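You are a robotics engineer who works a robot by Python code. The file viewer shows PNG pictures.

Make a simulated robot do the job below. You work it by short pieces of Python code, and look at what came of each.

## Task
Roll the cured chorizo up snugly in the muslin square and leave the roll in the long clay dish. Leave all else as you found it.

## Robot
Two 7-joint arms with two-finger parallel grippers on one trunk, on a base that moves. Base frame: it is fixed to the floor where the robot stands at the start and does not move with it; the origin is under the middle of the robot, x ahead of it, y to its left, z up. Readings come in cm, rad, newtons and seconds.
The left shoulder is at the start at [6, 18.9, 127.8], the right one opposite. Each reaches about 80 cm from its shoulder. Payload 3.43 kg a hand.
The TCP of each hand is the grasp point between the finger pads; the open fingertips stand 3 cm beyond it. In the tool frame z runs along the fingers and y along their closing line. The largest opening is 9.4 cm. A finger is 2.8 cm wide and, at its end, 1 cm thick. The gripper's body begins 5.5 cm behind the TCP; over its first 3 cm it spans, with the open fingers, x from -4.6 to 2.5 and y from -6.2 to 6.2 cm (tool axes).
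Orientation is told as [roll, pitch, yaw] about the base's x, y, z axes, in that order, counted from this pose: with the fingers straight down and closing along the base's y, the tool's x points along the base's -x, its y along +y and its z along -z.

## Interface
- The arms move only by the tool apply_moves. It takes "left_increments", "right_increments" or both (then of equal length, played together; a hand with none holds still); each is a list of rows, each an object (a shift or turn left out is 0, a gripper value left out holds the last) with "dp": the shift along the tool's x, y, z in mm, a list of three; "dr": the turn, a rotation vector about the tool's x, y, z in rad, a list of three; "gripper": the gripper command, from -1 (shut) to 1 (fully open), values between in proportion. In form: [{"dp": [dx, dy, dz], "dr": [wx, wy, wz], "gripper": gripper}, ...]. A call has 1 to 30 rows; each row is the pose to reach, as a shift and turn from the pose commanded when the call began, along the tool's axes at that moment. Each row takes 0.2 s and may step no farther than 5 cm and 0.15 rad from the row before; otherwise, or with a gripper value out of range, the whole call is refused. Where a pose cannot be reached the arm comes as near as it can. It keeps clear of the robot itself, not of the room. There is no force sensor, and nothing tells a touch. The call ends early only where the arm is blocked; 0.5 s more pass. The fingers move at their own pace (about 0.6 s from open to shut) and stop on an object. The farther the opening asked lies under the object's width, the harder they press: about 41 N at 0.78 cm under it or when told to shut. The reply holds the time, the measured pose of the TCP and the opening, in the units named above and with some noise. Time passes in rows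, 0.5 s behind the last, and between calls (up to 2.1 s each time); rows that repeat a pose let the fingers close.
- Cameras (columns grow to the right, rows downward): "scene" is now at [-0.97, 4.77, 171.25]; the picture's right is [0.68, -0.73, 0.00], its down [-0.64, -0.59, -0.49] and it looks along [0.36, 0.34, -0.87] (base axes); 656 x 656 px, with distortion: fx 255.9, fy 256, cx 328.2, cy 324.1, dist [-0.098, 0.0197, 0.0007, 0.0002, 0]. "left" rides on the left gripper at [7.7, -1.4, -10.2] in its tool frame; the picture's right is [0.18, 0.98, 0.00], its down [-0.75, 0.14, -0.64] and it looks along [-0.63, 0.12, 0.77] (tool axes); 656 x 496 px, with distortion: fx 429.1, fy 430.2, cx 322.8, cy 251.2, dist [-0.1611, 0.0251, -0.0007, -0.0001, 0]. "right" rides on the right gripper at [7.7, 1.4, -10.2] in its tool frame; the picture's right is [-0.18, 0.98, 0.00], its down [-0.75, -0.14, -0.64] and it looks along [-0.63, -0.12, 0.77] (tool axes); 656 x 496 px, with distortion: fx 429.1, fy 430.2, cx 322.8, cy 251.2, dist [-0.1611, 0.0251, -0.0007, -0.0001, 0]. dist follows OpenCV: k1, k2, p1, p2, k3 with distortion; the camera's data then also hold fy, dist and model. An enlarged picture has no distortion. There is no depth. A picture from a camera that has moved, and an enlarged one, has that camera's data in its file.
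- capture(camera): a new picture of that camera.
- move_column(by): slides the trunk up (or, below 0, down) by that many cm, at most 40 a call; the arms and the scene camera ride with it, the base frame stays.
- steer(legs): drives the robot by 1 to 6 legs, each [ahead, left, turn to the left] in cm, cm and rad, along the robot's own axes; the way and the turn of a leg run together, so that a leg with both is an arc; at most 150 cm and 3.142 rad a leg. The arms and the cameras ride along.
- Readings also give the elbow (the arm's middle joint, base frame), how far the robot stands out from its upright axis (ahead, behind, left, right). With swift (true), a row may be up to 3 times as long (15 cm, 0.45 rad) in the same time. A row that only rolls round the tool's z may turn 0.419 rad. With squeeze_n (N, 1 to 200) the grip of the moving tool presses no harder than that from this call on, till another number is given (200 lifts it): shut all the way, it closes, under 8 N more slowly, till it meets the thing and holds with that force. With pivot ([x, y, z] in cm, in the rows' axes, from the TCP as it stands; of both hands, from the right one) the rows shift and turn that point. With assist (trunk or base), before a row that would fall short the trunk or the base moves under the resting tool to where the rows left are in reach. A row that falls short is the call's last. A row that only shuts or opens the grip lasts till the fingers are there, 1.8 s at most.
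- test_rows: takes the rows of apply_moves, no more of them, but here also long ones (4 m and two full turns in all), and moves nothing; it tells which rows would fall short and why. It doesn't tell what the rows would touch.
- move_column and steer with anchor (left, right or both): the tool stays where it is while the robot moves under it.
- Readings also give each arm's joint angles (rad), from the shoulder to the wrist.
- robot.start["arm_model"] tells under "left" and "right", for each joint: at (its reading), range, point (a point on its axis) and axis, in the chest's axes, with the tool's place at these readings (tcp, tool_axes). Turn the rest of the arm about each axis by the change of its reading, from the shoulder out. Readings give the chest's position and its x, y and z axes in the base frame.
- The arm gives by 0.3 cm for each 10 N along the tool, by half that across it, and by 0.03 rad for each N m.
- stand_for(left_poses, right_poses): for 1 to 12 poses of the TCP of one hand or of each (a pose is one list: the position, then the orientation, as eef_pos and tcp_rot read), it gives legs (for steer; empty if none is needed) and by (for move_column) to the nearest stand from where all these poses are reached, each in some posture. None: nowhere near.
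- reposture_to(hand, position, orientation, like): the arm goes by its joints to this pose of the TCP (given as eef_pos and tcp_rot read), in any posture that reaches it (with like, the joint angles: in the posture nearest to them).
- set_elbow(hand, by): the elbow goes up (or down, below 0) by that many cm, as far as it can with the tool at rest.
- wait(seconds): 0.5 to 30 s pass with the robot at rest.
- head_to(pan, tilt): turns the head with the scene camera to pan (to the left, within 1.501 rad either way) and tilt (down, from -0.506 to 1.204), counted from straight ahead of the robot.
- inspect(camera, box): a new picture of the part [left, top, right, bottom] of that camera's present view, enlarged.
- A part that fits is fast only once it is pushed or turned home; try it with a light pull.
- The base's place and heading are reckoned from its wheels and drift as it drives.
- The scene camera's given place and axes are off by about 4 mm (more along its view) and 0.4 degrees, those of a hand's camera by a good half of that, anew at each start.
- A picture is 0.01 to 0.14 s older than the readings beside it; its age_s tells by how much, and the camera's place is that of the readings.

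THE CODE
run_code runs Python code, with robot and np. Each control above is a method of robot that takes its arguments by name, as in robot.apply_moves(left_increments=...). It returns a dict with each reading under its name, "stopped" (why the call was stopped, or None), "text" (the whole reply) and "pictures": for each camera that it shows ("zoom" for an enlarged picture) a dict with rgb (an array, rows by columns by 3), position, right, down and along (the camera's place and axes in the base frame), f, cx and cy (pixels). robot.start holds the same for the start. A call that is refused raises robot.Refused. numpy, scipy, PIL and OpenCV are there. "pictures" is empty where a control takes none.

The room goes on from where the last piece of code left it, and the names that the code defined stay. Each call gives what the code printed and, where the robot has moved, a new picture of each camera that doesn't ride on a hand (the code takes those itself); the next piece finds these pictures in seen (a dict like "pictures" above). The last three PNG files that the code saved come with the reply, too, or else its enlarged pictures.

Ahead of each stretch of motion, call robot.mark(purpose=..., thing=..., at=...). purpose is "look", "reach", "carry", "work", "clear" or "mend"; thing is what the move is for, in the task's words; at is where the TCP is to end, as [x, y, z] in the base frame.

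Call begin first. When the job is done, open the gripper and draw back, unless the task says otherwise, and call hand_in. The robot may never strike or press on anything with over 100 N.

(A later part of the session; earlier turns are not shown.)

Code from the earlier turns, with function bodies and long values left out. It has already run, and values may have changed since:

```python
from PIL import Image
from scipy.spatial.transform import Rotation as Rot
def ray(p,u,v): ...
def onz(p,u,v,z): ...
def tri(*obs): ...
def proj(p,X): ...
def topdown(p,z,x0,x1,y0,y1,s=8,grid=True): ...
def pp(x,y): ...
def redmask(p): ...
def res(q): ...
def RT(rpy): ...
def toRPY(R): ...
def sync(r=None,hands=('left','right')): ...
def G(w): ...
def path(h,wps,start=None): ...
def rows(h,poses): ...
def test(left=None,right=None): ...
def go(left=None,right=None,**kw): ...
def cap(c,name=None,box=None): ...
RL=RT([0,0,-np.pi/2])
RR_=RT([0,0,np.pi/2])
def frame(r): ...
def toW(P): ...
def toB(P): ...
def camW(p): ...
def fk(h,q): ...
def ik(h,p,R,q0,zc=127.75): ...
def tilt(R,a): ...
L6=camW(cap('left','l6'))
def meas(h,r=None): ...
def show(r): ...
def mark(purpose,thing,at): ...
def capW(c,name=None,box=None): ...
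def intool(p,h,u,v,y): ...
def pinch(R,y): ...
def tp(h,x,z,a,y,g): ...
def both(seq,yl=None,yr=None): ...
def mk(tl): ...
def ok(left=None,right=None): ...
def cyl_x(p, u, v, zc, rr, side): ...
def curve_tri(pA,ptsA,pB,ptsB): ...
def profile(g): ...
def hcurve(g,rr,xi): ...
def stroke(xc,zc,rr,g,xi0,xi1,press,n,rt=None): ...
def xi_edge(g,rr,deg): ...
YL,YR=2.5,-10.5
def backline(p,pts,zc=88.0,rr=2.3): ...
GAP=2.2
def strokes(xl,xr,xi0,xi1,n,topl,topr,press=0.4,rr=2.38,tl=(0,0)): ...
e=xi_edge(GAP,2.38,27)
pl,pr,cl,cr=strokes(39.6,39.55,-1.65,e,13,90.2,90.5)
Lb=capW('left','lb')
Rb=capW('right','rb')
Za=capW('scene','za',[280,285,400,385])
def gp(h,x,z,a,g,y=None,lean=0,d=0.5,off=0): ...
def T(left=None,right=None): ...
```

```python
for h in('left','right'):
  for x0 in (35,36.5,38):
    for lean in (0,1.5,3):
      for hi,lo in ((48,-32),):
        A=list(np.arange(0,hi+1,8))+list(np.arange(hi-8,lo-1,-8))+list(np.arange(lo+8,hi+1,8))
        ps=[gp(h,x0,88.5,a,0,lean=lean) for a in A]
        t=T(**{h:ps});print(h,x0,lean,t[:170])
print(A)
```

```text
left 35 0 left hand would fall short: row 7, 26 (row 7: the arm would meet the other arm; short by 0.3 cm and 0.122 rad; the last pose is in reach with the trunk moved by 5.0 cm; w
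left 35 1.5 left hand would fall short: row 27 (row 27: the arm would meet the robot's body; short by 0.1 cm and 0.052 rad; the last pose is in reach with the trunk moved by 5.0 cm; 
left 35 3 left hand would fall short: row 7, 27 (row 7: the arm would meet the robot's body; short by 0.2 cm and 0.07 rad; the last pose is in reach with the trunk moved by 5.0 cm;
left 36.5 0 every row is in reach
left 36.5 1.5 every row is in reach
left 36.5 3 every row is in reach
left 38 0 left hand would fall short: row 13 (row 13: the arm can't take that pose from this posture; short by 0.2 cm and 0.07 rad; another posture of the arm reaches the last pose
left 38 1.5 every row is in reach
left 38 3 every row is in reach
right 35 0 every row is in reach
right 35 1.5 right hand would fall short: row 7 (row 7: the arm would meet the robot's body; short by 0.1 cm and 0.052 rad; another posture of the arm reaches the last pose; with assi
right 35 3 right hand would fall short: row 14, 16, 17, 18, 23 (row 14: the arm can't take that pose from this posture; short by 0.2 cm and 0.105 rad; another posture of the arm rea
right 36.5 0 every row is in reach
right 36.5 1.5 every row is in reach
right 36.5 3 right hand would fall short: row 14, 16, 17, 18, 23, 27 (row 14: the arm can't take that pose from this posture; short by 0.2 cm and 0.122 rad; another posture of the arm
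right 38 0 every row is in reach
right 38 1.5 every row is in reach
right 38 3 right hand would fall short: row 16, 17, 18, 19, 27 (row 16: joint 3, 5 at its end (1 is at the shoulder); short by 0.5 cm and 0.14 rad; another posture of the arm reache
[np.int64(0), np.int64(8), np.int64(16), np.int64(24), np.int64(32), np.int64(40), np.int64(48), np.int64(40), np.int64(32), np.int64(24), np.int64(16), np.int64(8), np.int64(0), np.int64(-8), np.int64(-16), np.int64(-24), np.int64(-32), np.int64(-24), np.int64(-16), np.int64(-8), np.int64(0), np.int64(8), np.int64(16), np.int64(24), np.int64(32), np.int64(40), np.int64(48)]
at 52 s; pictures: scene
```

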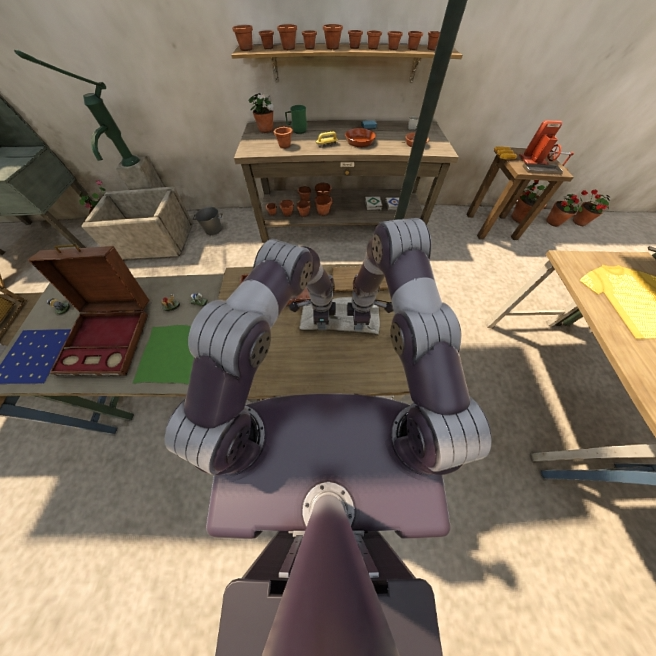

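```python
LEAN={'left':1.5,'right':0}
def gq(h,x,z,a,w,d=0.8,y=None,off=0): return gp(h,x,z,a,-1 if w is None else G(w),y=y,lean=LEAN[h],d=d,off=off)
pl=[tp('left',47.0,91.0,1,YL,G(2.2)),tp('left',47.8,91.8,3,YL,G(4.5)),gq('left',48.6,88,5,7,d=-3.5),gq('left',49.0,88,7,8,d=-2.2),gq('left',49.0,88,8,8,d=-0.7),gq('left',49.0,88,8,8,d=0.5),gq('left',48.8,88,8,6.5),gq('left',48.8,88,8,None)]
mark("mend","cured chorizo",pl[-1][0])
if ok(pl): r=go(pl,squeeze_n=22)
Lb=capW('left','lb');Rb=capW('right','rb');Za=capW('scene','za',[280,275,400,375])
```

```text
left [48.44  2.51 89.99] [  7.7  -1.1 -90.5] w 4.83 err [-0.05 -0.05 -0.19] [ 0.007  0.006 -0.006] q [-0.387, 0.965, 0.604, 1.169, -0.119, 0.272, -1.08]
right [ 46.87 -10.85  93.16] [-0.2 -0.1 90.1] w 2.15 err [-0.07 -0.35  0.38] [ 0.002 -0.004  0.001] q [-0.195, 1.218, -0.176, 1.81, 0.0, 0.283, -1.374]
stopped None t 54.5 base [34.65, 92.68, -1.189] chest [34.82, 92.5, 128.17]
at 55 s; pictures: scene, lb.png, rb.png, za.png
```

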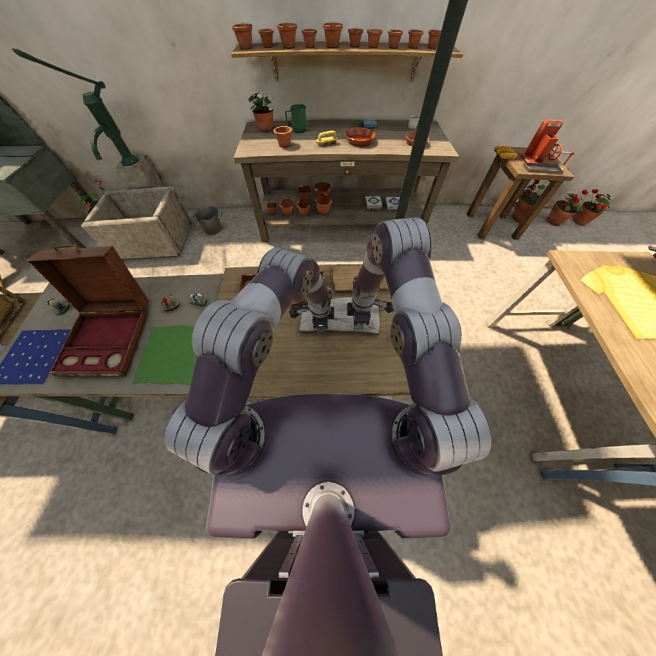

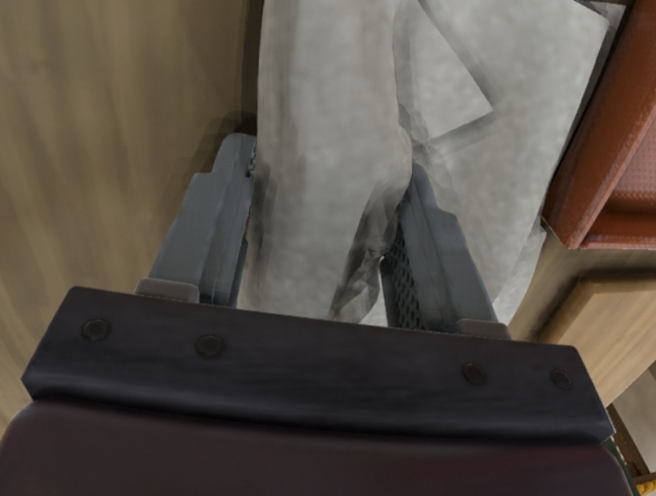

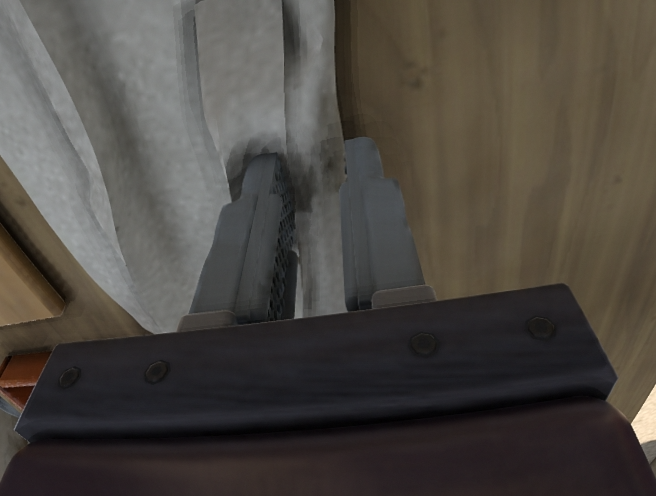

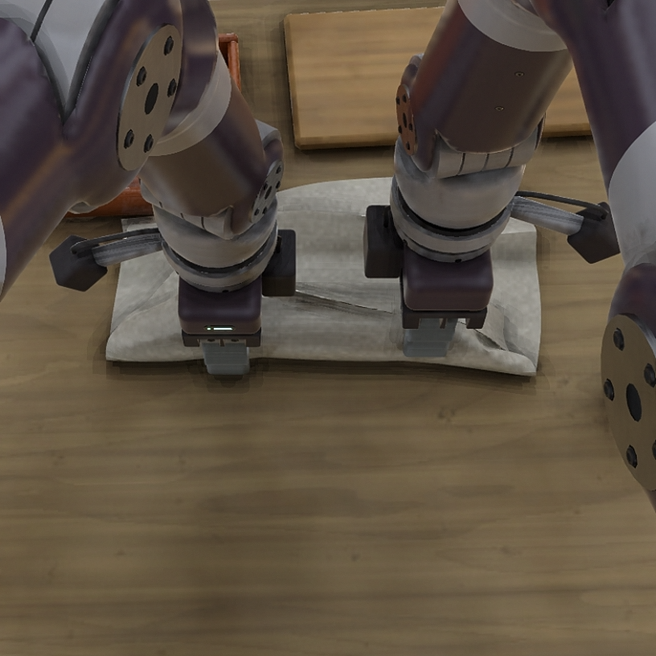

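```python
X0=37.0;ZH=89.15
xs=[48.8,48.8,48.2,46.8,45,43,41,39.3,38,37.3,37,37,37,37]
al=[8,8,7,5,2,-1,-4,-8,-12,-16,-20,-24,-28,-32]
zl=[88,88.1,88.3,88.4,88.4,88.4,88.4,88.4,88.4,88.5,88.6,88.8,89,ZH]
pl=[gq('left',x,z,a,None) for x,z,a in zip(xs,zl,al)]
ar=[0,0,0,0,0,0,0,0,4,11,18,26,33,40]
xr=[46.9,47,46.7,45.8,44.3,42.5,40.7,39,37.8,37.2,37,37,37,37]
dr=[-2.9,-3.8]+[-4.0]*8+[-3.8,-3.6,-3.3,-3]
wr=[2.2,3,4.5,6]+[6.6]*10
pr=[gq('right',x,z,a,w,d=d) for x,z,a,w,d in zip(xr,zl,ar,wr,dr)]
mark("work","cured chorizo",pl[-1][0])
if ok(pl,pr): r=go(pl,pr)
Lb=capW('left','lb');Rb=capW('right','rb');Za=capW('scene','za',[280,295,400,395])
```

```text
left [38.21  2.6  90.75] [-32.4  -0.7 -89. ] w 4.71 err [ 0.04  0.04 -0.27] [0.009 0.006 0.003] q [-0.358, 1.304, 0.12, 1.293, 0.251, 0.967, -1.403]
right [ 32.97 -10.4   93.84] [-39.5   0.   90. ] w 6.58 err [-0.18  0.1   0.09] [ 0.     0.009 -0.001] q [-0.543, 1.061, 0.471, 2.274, 0.349, -1.299, -1.234]
stopped None t 57.8 base [34.65, 92.68, -1.189] chest [34.87, 92.46, 128.28]
at 58 s; pictures: scene, lb.png, rb.png, za.png
```

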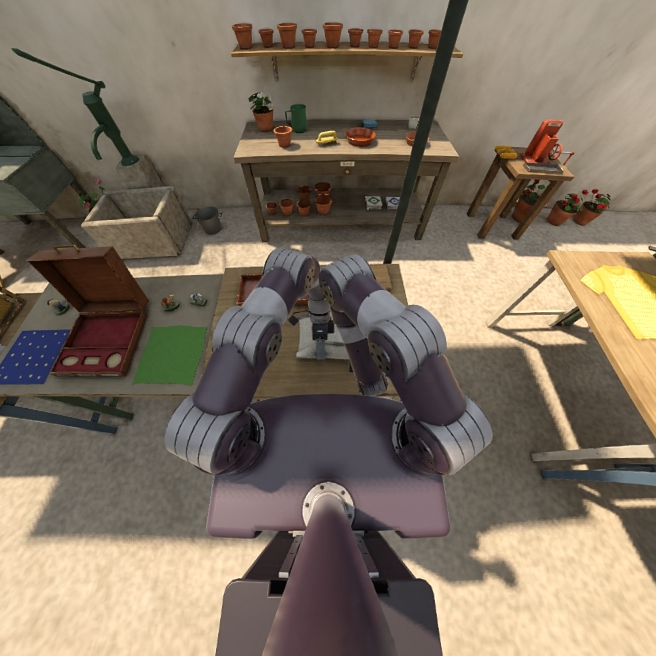

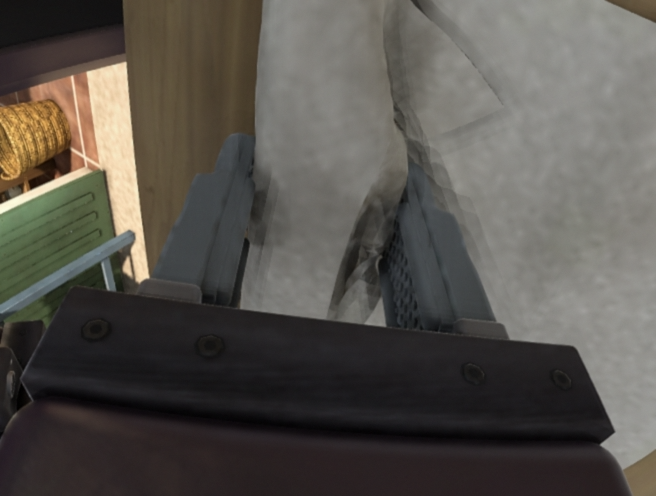

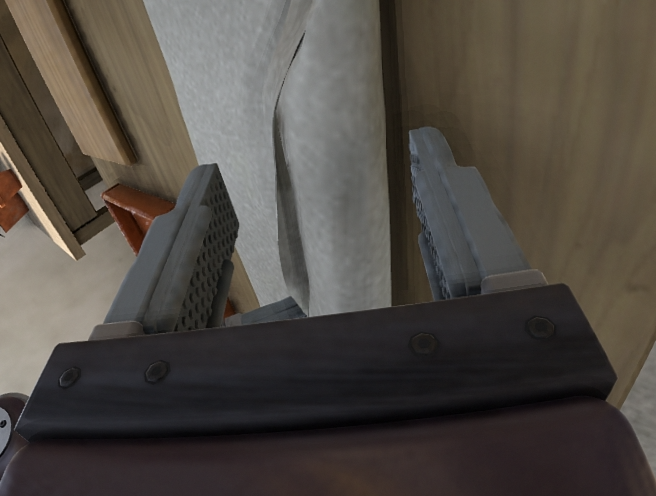

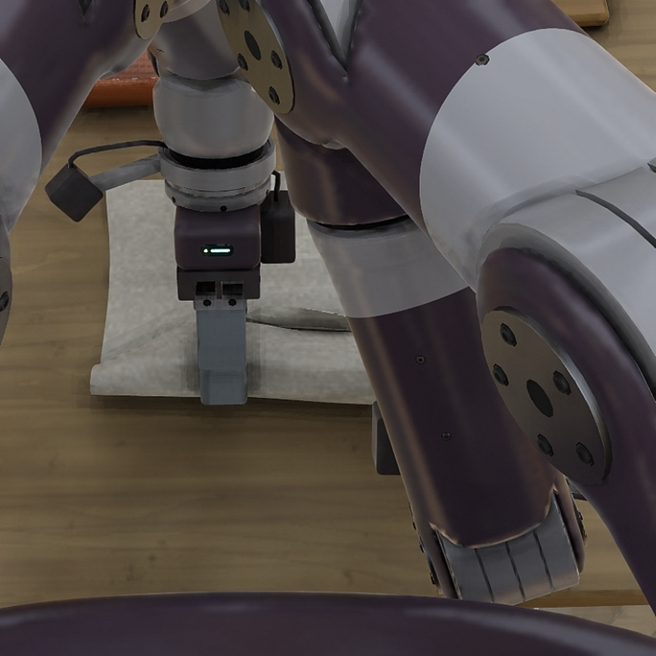

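```python
def raydist(p,pts,xc,zc):
    out=[]
    for u,v in pts:
        o,d=ray(p,u,v);n=np.array([d[2],0,-d[0]]);n/=np.linalg.norm(n)
        t=((xc-o[0])*d[0]+(zc-o[2])*d[2])/(d[0]**2+d[2]**2)
        out.append((round(float((o-[xc,0,zc])@-n),2),round(float(o[1]+t*d[1]),1)))
    return out
print(raydist(Rb,[(380,10),(384,80),(386,150),(390,230),(391,300)],37,ZH))
print(raydist(Rb,[(305,35),(278,100),(290,160),(300,230),(310,300)],37,ZH))
print(raydist(Za,[(110,395),(180,397),(280,400),(370,403)],37,ZH))
print(raydist(Lb,[(262,10),(255,110),(243,300),(385,10),(393,110),(408,170)],37,ZH))
print(r['left_elbow'],r['right_elbow'],toW(r['left_elbow']),toW(r['right_elbow']))
a=capW('right','a',[200,0,450,330])
```

```text
[(-3.01, -15.3), (-2.86, -12.8), (-2.63, -9.8), (-2.41, -5.6), (-2.06, -0.7)]
[(-0.26, -14.8), (1.26, -12.7), (1.4, -10.1), (1.77, -6.5), (2.26, -2.0)]
[(-2.1, 10.0), (-2.23, 5.5), (-2.42, -1.0), (-2.61, -6.8)]
[(-2.47, 8.1), (-2.35, 5.3), (-2.1, -2.9), (0.64, 8.6), (1.57, 6.1), (2.54, 4.6)]
[55.4, 62.73, 131.33] [43.16, 62.06, 133.41] [ 35.51170175   8.09136816 131.33      ] [ 31.57298184  -3.5169472  133.41      ]
at 58 s; pictures: a.png
```

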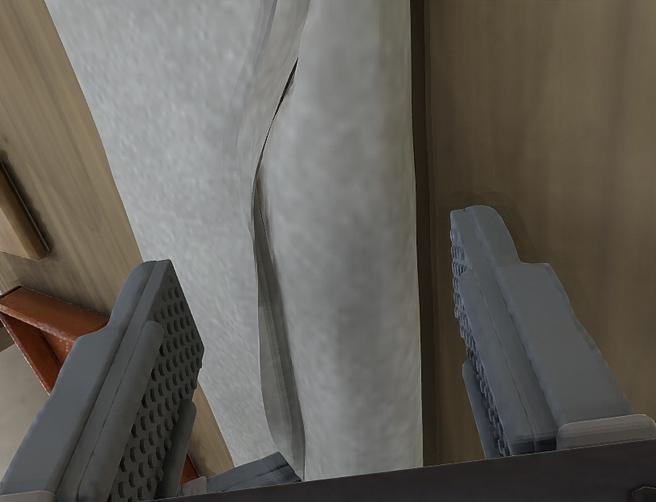

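```python
def take(h,x,z,a,w=6.1,d0=-1.6):
    return [gq(h,x,z,a+1,w+0.3,d=d0),gq(h,x,z,a,w,d=-0.2),gq(h,x,z,a,w,d=0.8),gq(h,x,z,a,None)]
def zof(a,zhi,zlo=88.3): return zlo+(zhi-zlo)*np.clip((abs(a)-12)/22,0,1)
def turn(h,a0,a1,z0,ra0,ra1,zhi=ZH,x=X0,n=10,w=6.4,zlo=88.3,dret=-3.0):
    o='left' if h=='right' else 'right'
    A=np.r_[a0,a0,np.linspace(a0,a1,n+1)[1:]]
    hold=[gq(h,x,zof(a,z0 if a>0 else zhi,zlo),a,None) for a in A]
    B=np.r_[ra0,ra0,np.linspace(ra0,ra1,n+1)[1:]]
    D=[0.8,-0.4,-2.0]+[-3.3]*(n-2)+[dret]
    free=[gq(o,x,zhi if i<3 else zhi-0.3,a,w,d=d) for i,(a,d) in enumerate(zip(B,D))]
    return {h:hold,o:free}
pr=take('right',36.9,88.9,37)
if ok(None,pr): r=go(None,pr,squeeze_n=30)
if 4.2<r['right_grip_width']<5.6:
    m=turn('right',37,-32,88.9,-32,40)
    if ok(**m): r=go(**m)
Lb=capW('left','lb');Rb=capW('right','rb');Za=capW('scene','za',[280,295,400,395])
```

```text
left [38.    2.48 90.83] [-32.2  -0.9 -89.2] w 4.71 err [-0.17 -0.08 -0.19] [0.006 0.003 0.001] q [-0.358, 1.295, 0.127, 1.3, 0.255, 0.958, -1.407]
right [ 35.3  -10.54  90.77] [-36.7  -0.2  89.8] w 4.46 err [-0.27 -0.04  0.11] [ 0.003  0.006 -0.004] q [-0.45, 1.133, 0.421, 2.155, 0.286, -1.173, -1.309]
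stopped None t 59.4 base [34.65, 92.68, -1.189] chest [34.86, 92.46, 128.27]
left [33.25  2.5  93.28] [ 39.6  -0.9 -91.1] w 6.42 err [ 0.1  -0.15 -0.16] [ 0.005  0.006 -0.002] q [-0.853, 0.979, 0.499, 2.094, 0.574, -1.031, -1.185]
right [ 38.13 -10.73  91.  ] [32.4  0.3 90.1] w 4.46 err [-0.04 -0.23  0.06] [-0.005  0.006  0.001] q [-0.188, 1.307, 0.024, 1.48, 0.122, 0.892, -1.487]
stopped None t 63.1 base [34.65, 92.68, -1.189] chest [34.82, 92.48, 128.28]
at 64 s; pictures: scene, lb.png, rb.png, za.png
```

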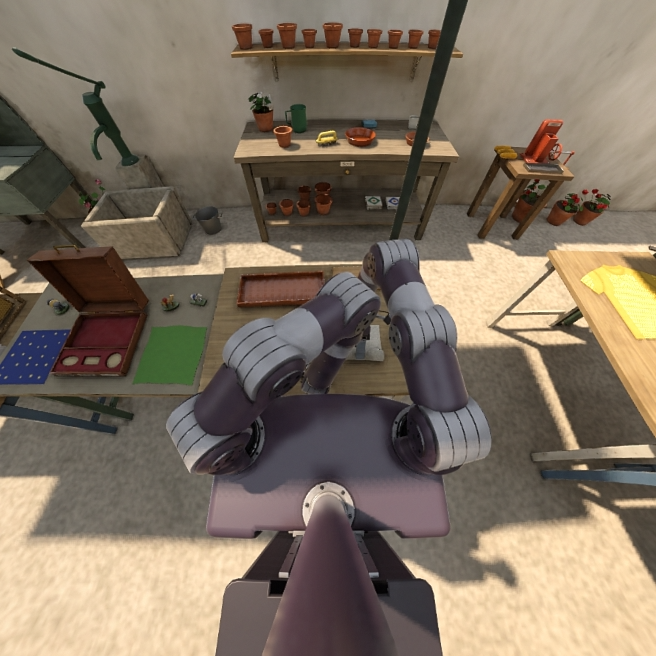

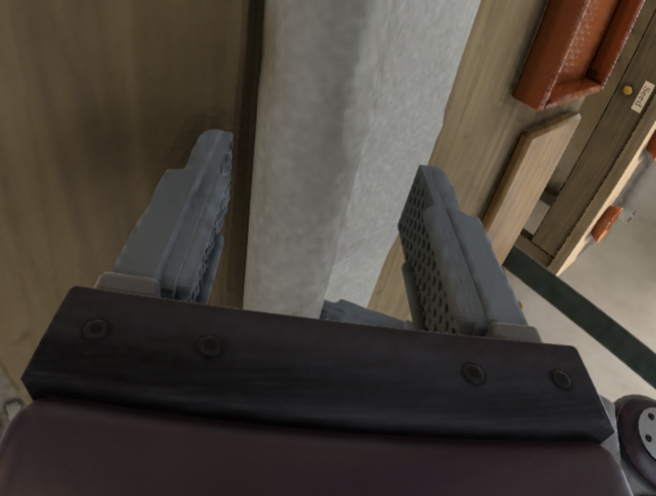

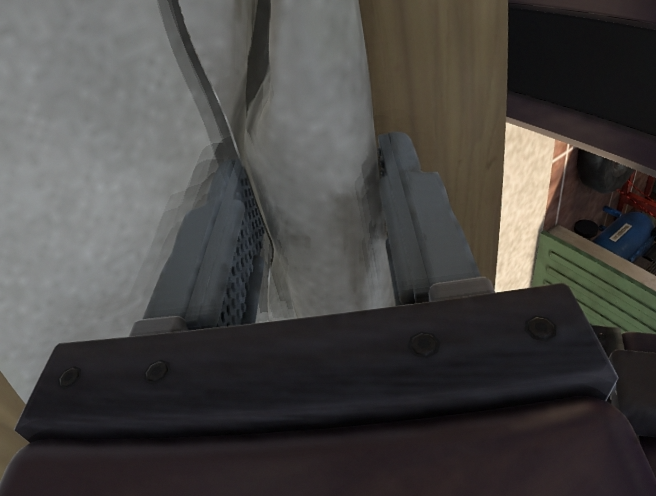

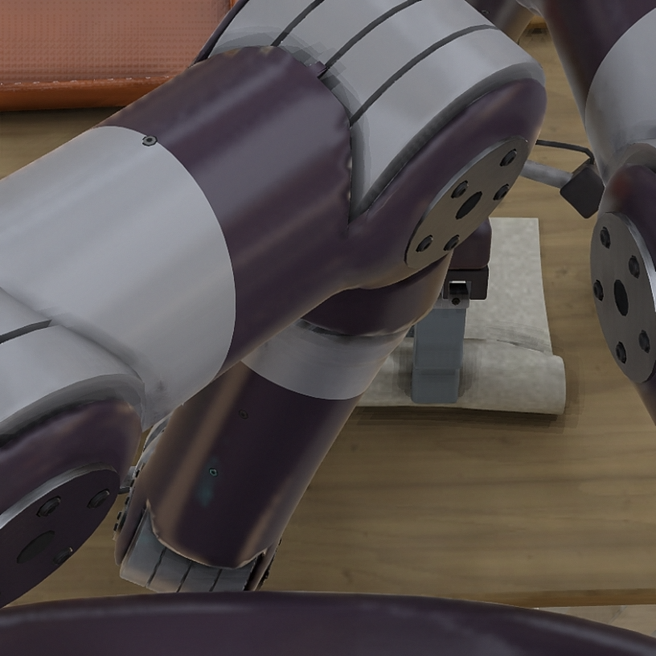

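```python
print(raydist(Lb,[(264,10),(258,100),(250,200),(243,305)],37,ZH))
print(raydist(Lb,[(370,10),(360,110),(345,210),(326,295)],37,ZH))
print(raydist(Za,[(370,407),(480,411),(560,414)],37,ZH))
print('far edge',onz(Za,538,218,85.7),[onz(Lb,u,v,85.7).round(1) for u,v in [(478,10),(447,100),(372,295)]])
a=capW('left','a',[200,0,480,330]);b=capW('right','b',[120,0,420,330])
```

```text
[(-3.21, 7.4), (-3.09, 4.2), (-3.03, -0.3), (-2.95, -7.2)]
[(0.27, 8.0), (0.74, 4.4), (1.14, -0.1), (1.32, -5.6)]
[(-2.9, -6.9), (-3.15, -13.9), (-3.34, -19.1)]
far edge [ 49.66992579 -19.61984404  85.7       ] [array([50.1,  7.5, 85.7]), array([50.1,  1.8, 85.7]), array([ 49.7, -16.5,  85.7])]
at 64 s; pictures: a.png, b.png
```

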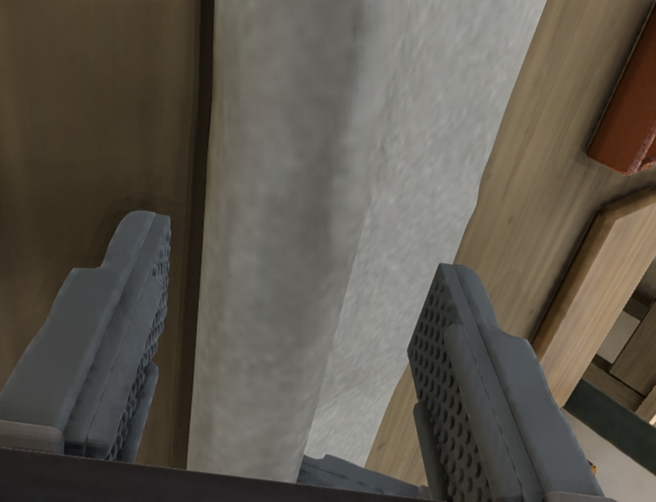

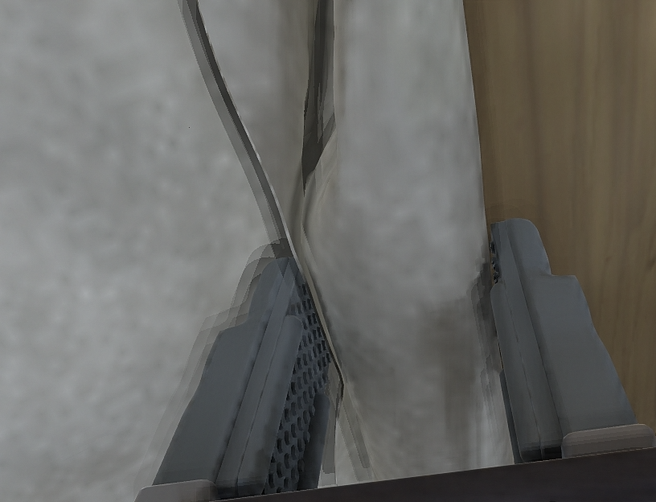

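```python
pl=take('left',36.5,89.15,40,w=6.2)
pr=[gq('right',X0,z,-32,None) for z in (89.5,89.75,89.75,89.75)]
if ok(pl,pr): r=go(pl,pr,squeeze_n=30)
if 4.2<r['left_grip_width']<5.6:
    m=turn('left',40,-32,89.15,-32,46,zhi=89.75)
    m['left'][0]=gq('left',36.5,89.15,40,None);m['left'][1]=gq('left',36.5,89.15,40,None)
    m['left'][2]=gq('left',36.8,89.0,32.8,None)
    if ok(**m): r=go(**m)
Lb=capW('left','lb');Rb=capW('right','rb');Za=capW('scene','za',[280,295,400,395])
```

```text
left [35.24  2.55 90.69] [ 39.7  -0.9 -90.8] w 4.37 err [ 0.15 -0.   -0.14] [0.005 0.005 0.004] q [-0.792, 1.068, 0.487, 1.986, 0.545, -1.016, -1.227]
right [ 37.98 -10.75  91.67] [32.5  0.5 90. ] w 4.46 err [-0.19 -0.25  0.05] [-0.008  0.008 -0.001] q [-0.188, 1.285, 0.026, 1.497, 0.122, 0.894, -1.482]
stopped None t 65.4 base [34.66, 92.68, -1.189] chest [34.94, 92.51, 128.33]
right hand would fall short: row 12 (row 12: the arm would meet the robot's body; short by 0.7 cm and 0.105 rad; the last pose is in reach with the trunk moved by -15.0 cm; with assist the robot looks for a place from which the rows are in reach)
at 65 s; pictures: scene, lb.png, rb.png, za.png
```

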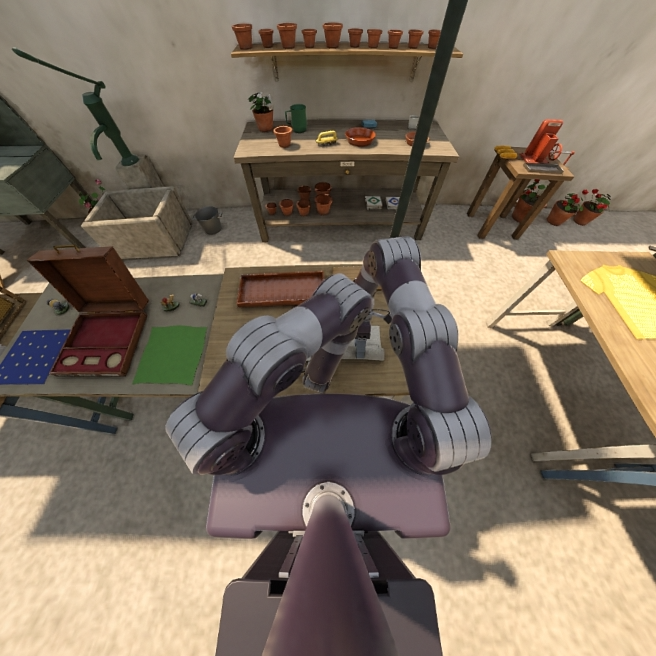

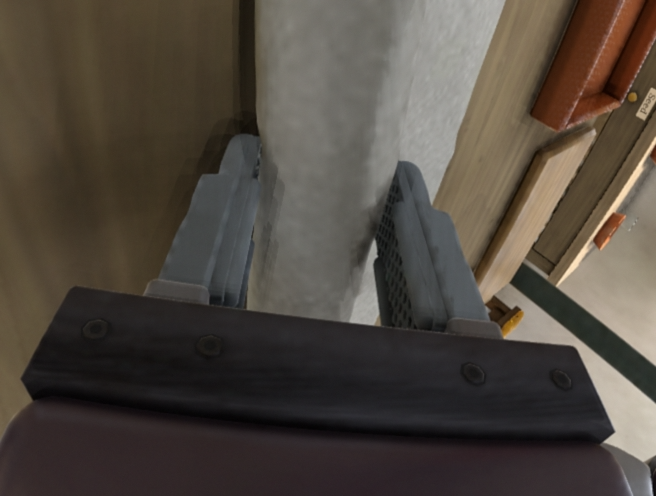

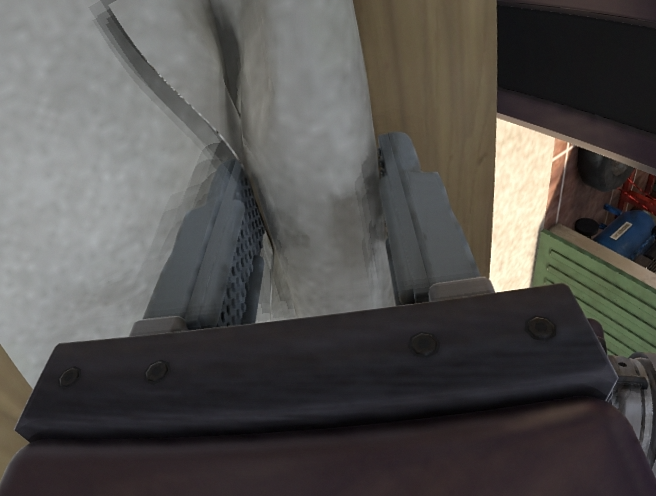

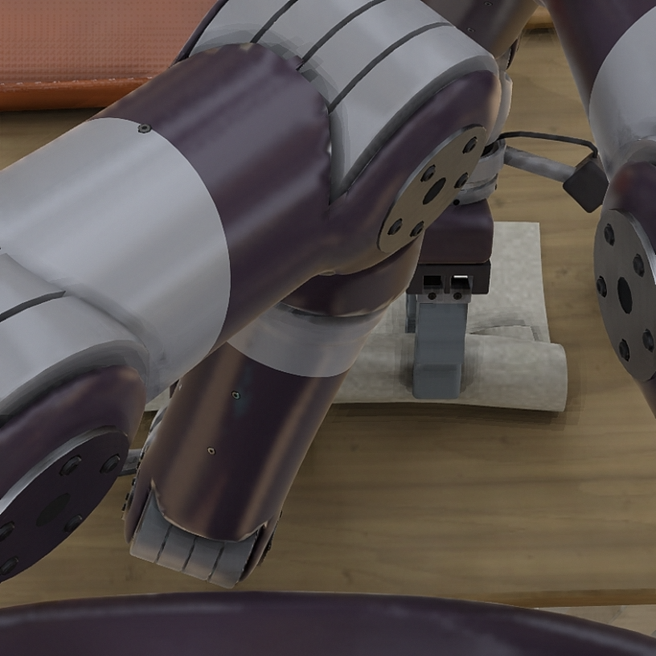

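```python
m=turn('left',40,-32,89.15,-32,41,zhi=89.7,dret=-2.6)
m['left'][0]=gq('left',36.5,89.15,40,None);m['left'][1]=gq('left',36.5,89.15,40,None)
m['left'][2]=gq('left',36.8,89.0,32.8,None)
if ok(**m): r=go(**m)
Lb=capW('left','lb');Rb=capW('right','rb');Za=capW('scene','za',[280,295,400,395])
```

```text
left [37.99  2.57 91.03] [-32.4  -0.7 -89.4] w 4.26 err [-0.17  0.01 -0.41] [ 0.009  0.007 -0.004] q [-0.36, 1.29, 0.122, 1.304, 0.25, 0.969, -1.403]
right [ 33.18 -10.57  93.95] [-40.5   0.1  90.1] w 6.44 err [-0.15 -0.07  0.32] [-0.001  0.01   0.002] q [-0.536, 0.965, 0.627, 2.171, 0.356, -1.276, -1.257]
stopped None t 68.8 base [34.65, 92.68, -1.189] chest [34.97, 92.55, 128.33]
at 69 s; pictures: scene, lb.png, rb.png, za.png
```

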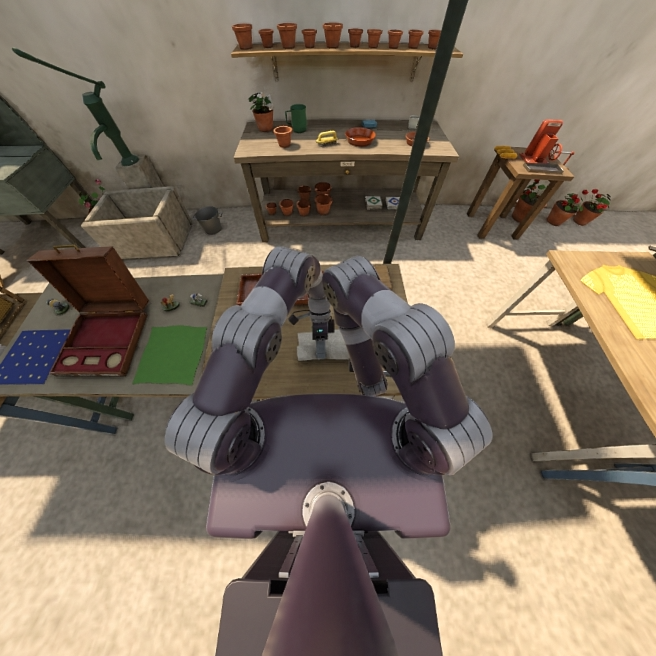

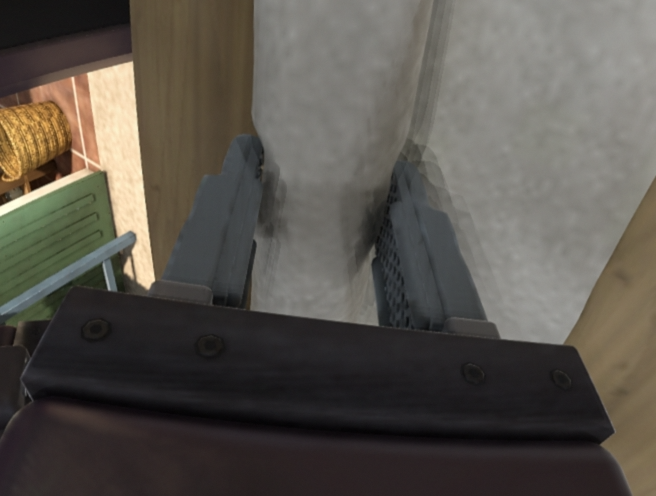

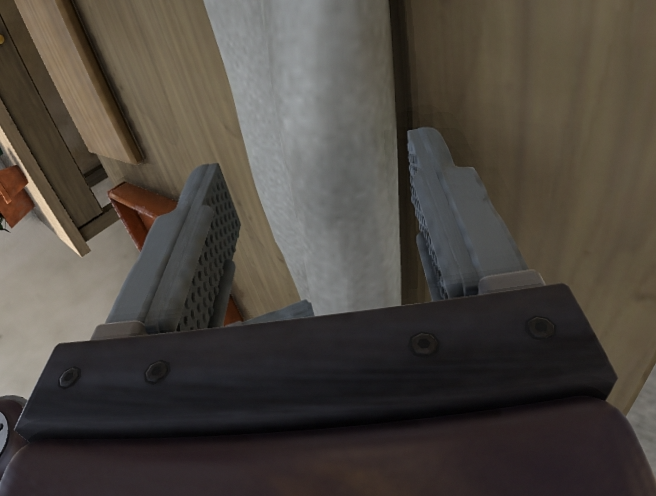

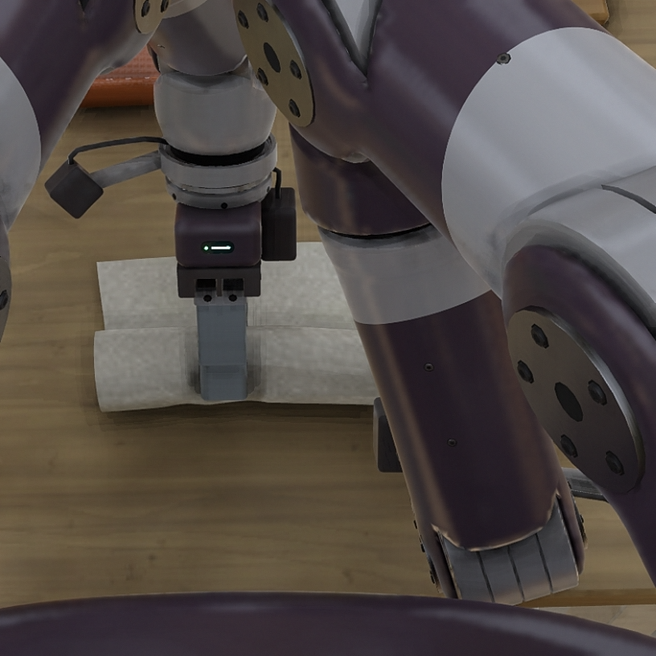

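```python
print(raydist(Rb,[(388,10),(393,80),(397,150),(400,230),(402,300)],37,89.7))
print(raydist(Rb,[(272,10),(278,100),(288,180),(300,240),(312,295)],37,89.7))
print(raydist(Za,[(102,411),(160,407),(280,402),(370,405)],37,89.7),raydist(Za,[(96,332),(170,328),(280,326),(350,330)],37,89.7))
print(raydist(Lb,[(254,10),(252,110),(252,300),(418,10),(408,110),(345,310)],37,89.7))
print('far edge',onz(Za,97,262,85.7),onz(Za,315,241,85.7),[onz(Rb,u,v,85.7).round(1) for u,v in [(207,10),(237,120),(280,245)]])
a=capW('right','a',[190,0,450,330]);b=capW('left','b',[200,0,500,330])
```

```text
[(-3.18, -15.4), (-3.1, -13.0), (-3.0, -10.2), (-2.84, -6.2), (-2.65, -1.6)]
[(0.62, -16.1), (1.15, -13.0), (1.54, -9.7), (1.72, -6.6), (1.88, -3.1)]
[(-3.35, 10.4), (-3.1, 6.7), (-2.78, -1.0), (-2.97, -6.8)] [(1.7, 10.9), (1.96, 6.1), (2.09, -1.0), (1.83, -5.5)]
[(-2.55, 8.0), (-2.33, 5.3), (-1.67, -2.7), (1.5, 8.8), (2.01, 6.3), (2.1, -2.0)]
far edge [46.11842638 11.75998648 85.7       ] [47.80014666 -3.59573514 85.7       ] [array([ 47.7, -15.4,  85.7]), array([48. , -8.7, 85.7]), array([47.6,  1.5, 85.7])]
at 69 s; pictures: a.png, b.png
```

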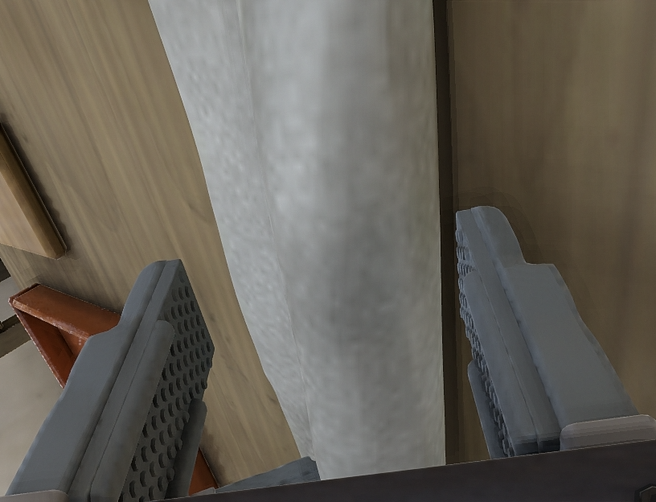

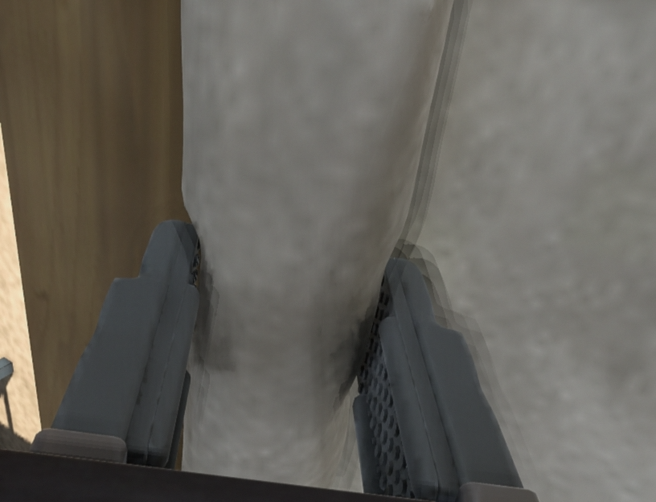

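```python
def step(h,x,z,a,a1=-32,ra1=41,w=6.3,zhi=89.7,zlo=88.4):
    o='left' if h=='right' else 'right'
    p=take(h,x,z,a,w=w)
    if not ok(**{h:p}): return
    r=go(**{h:p},squeeze_n=30)
    if not 4.1<r[h+'_grip_width']<5.6: return
    m=turn(h,a,a1,z,-32,ra1,zhi=zhi,dret=-2.6,zlo=zlo)
    m[h][0]=gq(h,x,z,a,None);m[h][1]=m[h][0]
    if ok(**m): return go(**m)
r=step('right',36.6,89.3,41)
Lb=capW('left','lb');Rb=capW('right','rb');Za=capW('scene','za',[280,295,400,395])
```

```text
left [38.03  2.56 91.02] [-32.2  -1.  -88.8] w 4.26 err [-0.13  0.01 -0.42] [0.005 0.003 0.007] q [-0.358, 1.286, 0.124, 1.309, 0.258, 0.962, -1.407]
right [ 34.99 -10.69  91.2 ] [-40.6   0.   90. ] w 4.7 err [-0.17 -0.19  0.24] [-0.     0.008  0.   ] q [-0.48, 1.049, 0.609, 2.059, 0.325, -1.244, -1.3]
stopped None t 70.5 base [34.65, 92.68, -1.189] chest [34.85, 92.44, 128.21]
left hand would fall short: row 2 (row 2: joint 6 at its end (1 is at the shoulder); short by 0.8 cm and 0.0 rad; another posture of the arm reaches the last pose; with assist the robot looks for a place from which the rows are in reach)
at 71 s; pictures: scene, lb.png, rb.png, za.png
```

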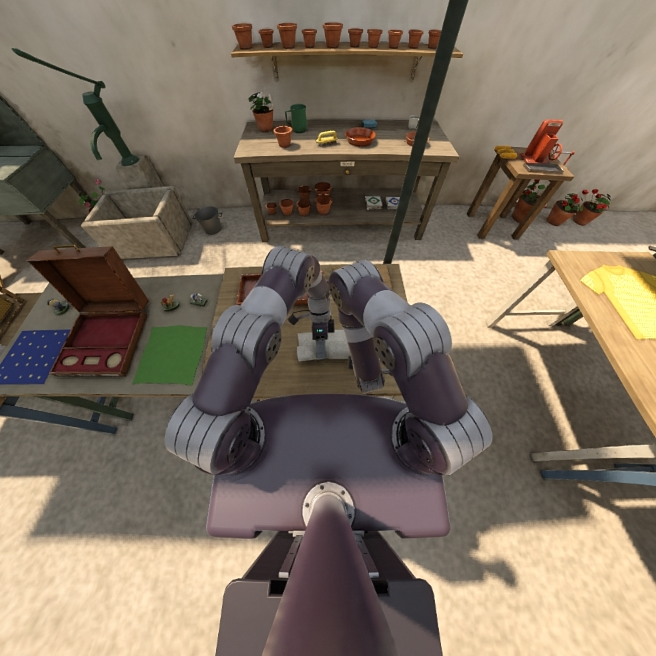

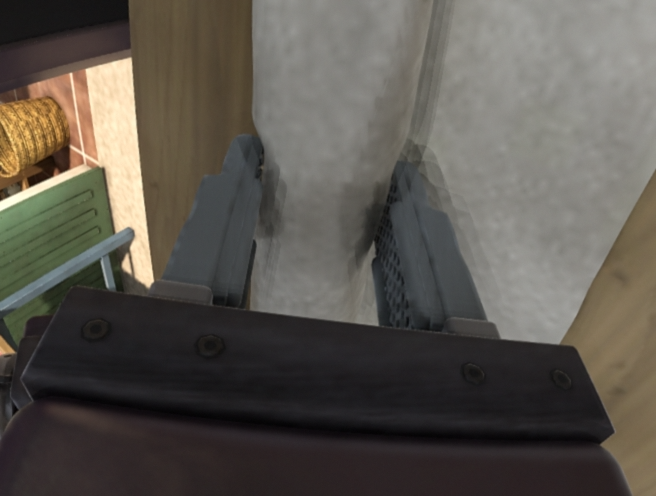

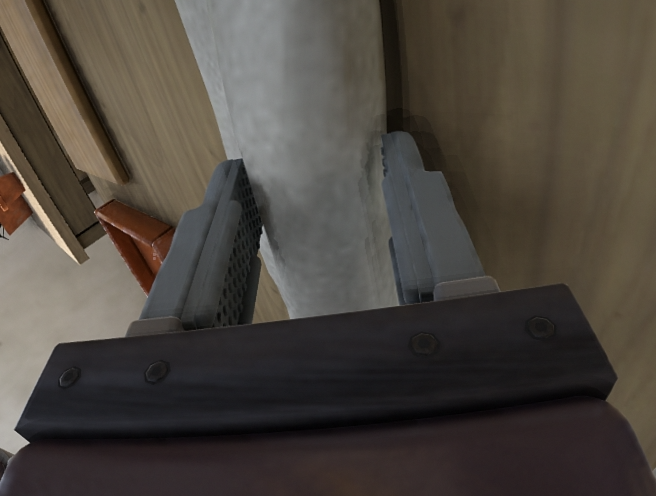

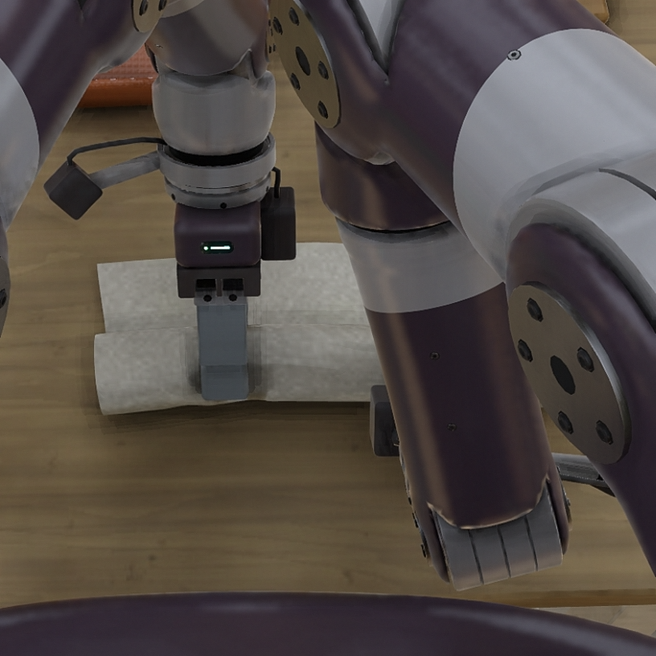

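```python
def turn2(h,x,z,a0,a1=-32,ra0=-32,ra1=41,zhi=89.7,zlo=88.4,n=10,w=6.4,dret=-2.6,zo=89.5):
    o='left' if h=='right' else 'right'
    A=np.r_[a0,a0,np.linspace(a0,a1,n+1)[1:]]
    X=np.r_[x,x,np.linspace(x,X0,4)[1:],[X0]*(n-3)]
    hold=[gq(h,xx,zof(a,z if a>0 else zhi,zlo),a,None) for a,xx in zip(A,X)]
    B=np.r_[ra0+1,np.linspace(ra0+1,ra1,n+2)[1:]]
    D=[0.7,-0.6,-2.2]+[-3.3]*(n-2)+[dret]
    free=[gq(o,X0-0.1,zo,a,w,d=d) for a,d in zip(B,D)]
    return {h:hold,o:free}
m=turn2('right',36.6,89.3,41)
if ok(**m): r=go(**m)
Lb=capW('left','lb');Rb=capW('right','rb');Za=capW('scene','za',[280,295,400,395])
```

```text
left [33.24  2.66 93.65] [ 40.9  -0.9 -91. ] w 6.35 err [ 0.02  0.01 -0.07] [ 0.005  0.002 -0.   ] q [-0.862, 0.972, 0.529, 2.079, 0.588, -1.054, -1.18]
right [ 38.17 -10.69  91.33] [32.7  0.2 90.2] w 4.62 err [ 0.01 -0.19 -0.12] [-0.003  0.011  0.004] q [-0.188, 1.312, 0.002, 1.501, 0.124, 0.89, -1.489]
stopped None t 73.8 base [34.65, 92.68, -1.189] chest [34.76, 92.49, 128.5]
at 74 s; pictures: scene, lb.png, rb.png, za.png
```

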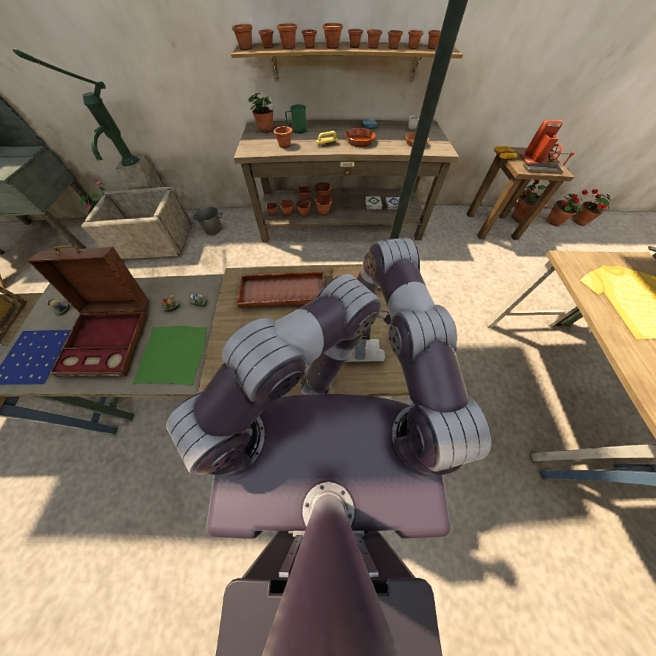

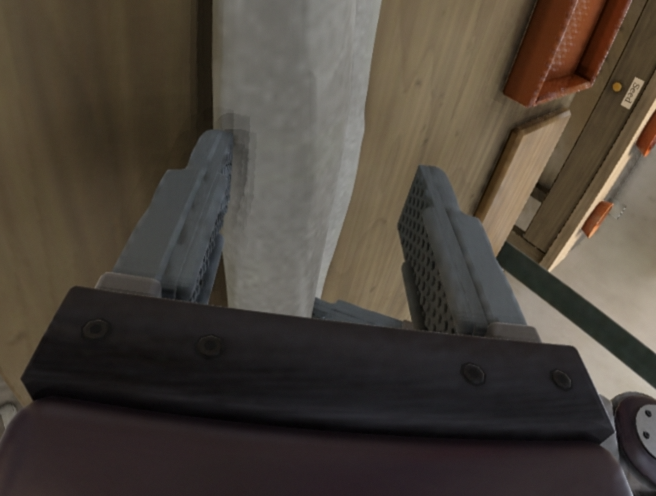

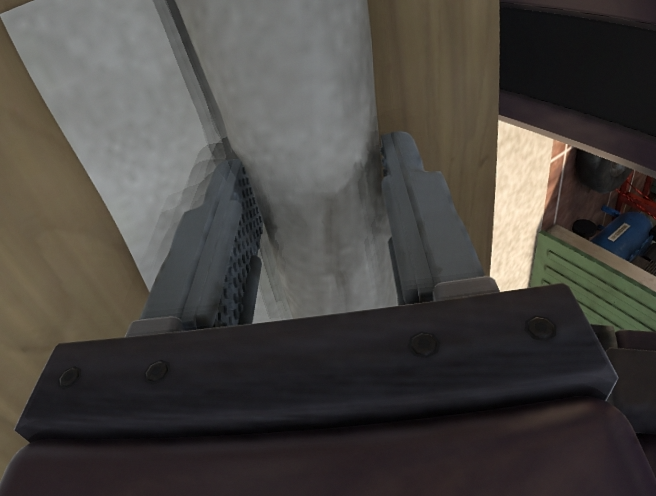

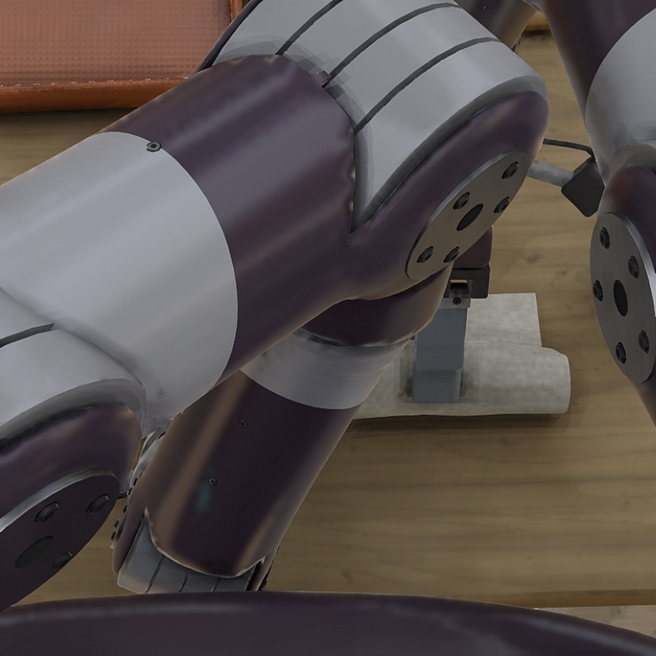

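```python
print(raydist(Lb,[(213,10),(214,100),(222,230),(228,305)],37,89.7))
print(raydist(Lb,[(356,10),(340,130),(325,230),(313,300)],37,89.7))
print(raydist(Za,[(360,417),(480,414),(565,413)],37,89.7),raydist(Za,[(475,340),(555,350)],37,89.7))
print(raydist(Rb,[(367,10),(378,120),(396,300),(185,20),(228,135),(265,310)],37,89.7))
print('far edge',onz(Za,536,293,85.7),[onz(Lb,u,v,85.7).round(1) for u,v in [(381,10),(364,130),(330,265)]],[onz(Rb,u,v,85.7).round(1) for u,v in [(3,10),(80,160),(140,280)]])
a=capW('left','a',[170,0,450,330]);b=capW('right','b',[100,0,420,330])
```

```text
[(-4.86, 7.3), (-4.68, 4.3), (-4.17, -1.8), (-3.74, -7.0)]
[(-0.25, 7.9), (0.12, 3.5), (0.46, -1.4), (0.7, -6.1)]
[(-3.66, -6.2), (-3.47, -13.9), (-3.4, -19.3)] [(1.27, -13.7), (0.63, -18.8)]
[(-2.2, -16.2), (-2.12, -13.1), (-2.06, -5.4), (2.46, -17.0), (2.32, -13.7), (3.15, -6.8)]
far edge [ 43.79362777 -18.92801192  85.7       ] [array([42.6,  7. , 85.7]), array([43.6,  0.4, 85.7]), array([ 43.8, -10.4,  85.7])] [array([ 43.5, -18.7,  85.7]), array([ 43.4, -13.7,  85.7]), array([43.7, -8.4, 85.7])]
at 74 s; pictures: a.png, b.png
```

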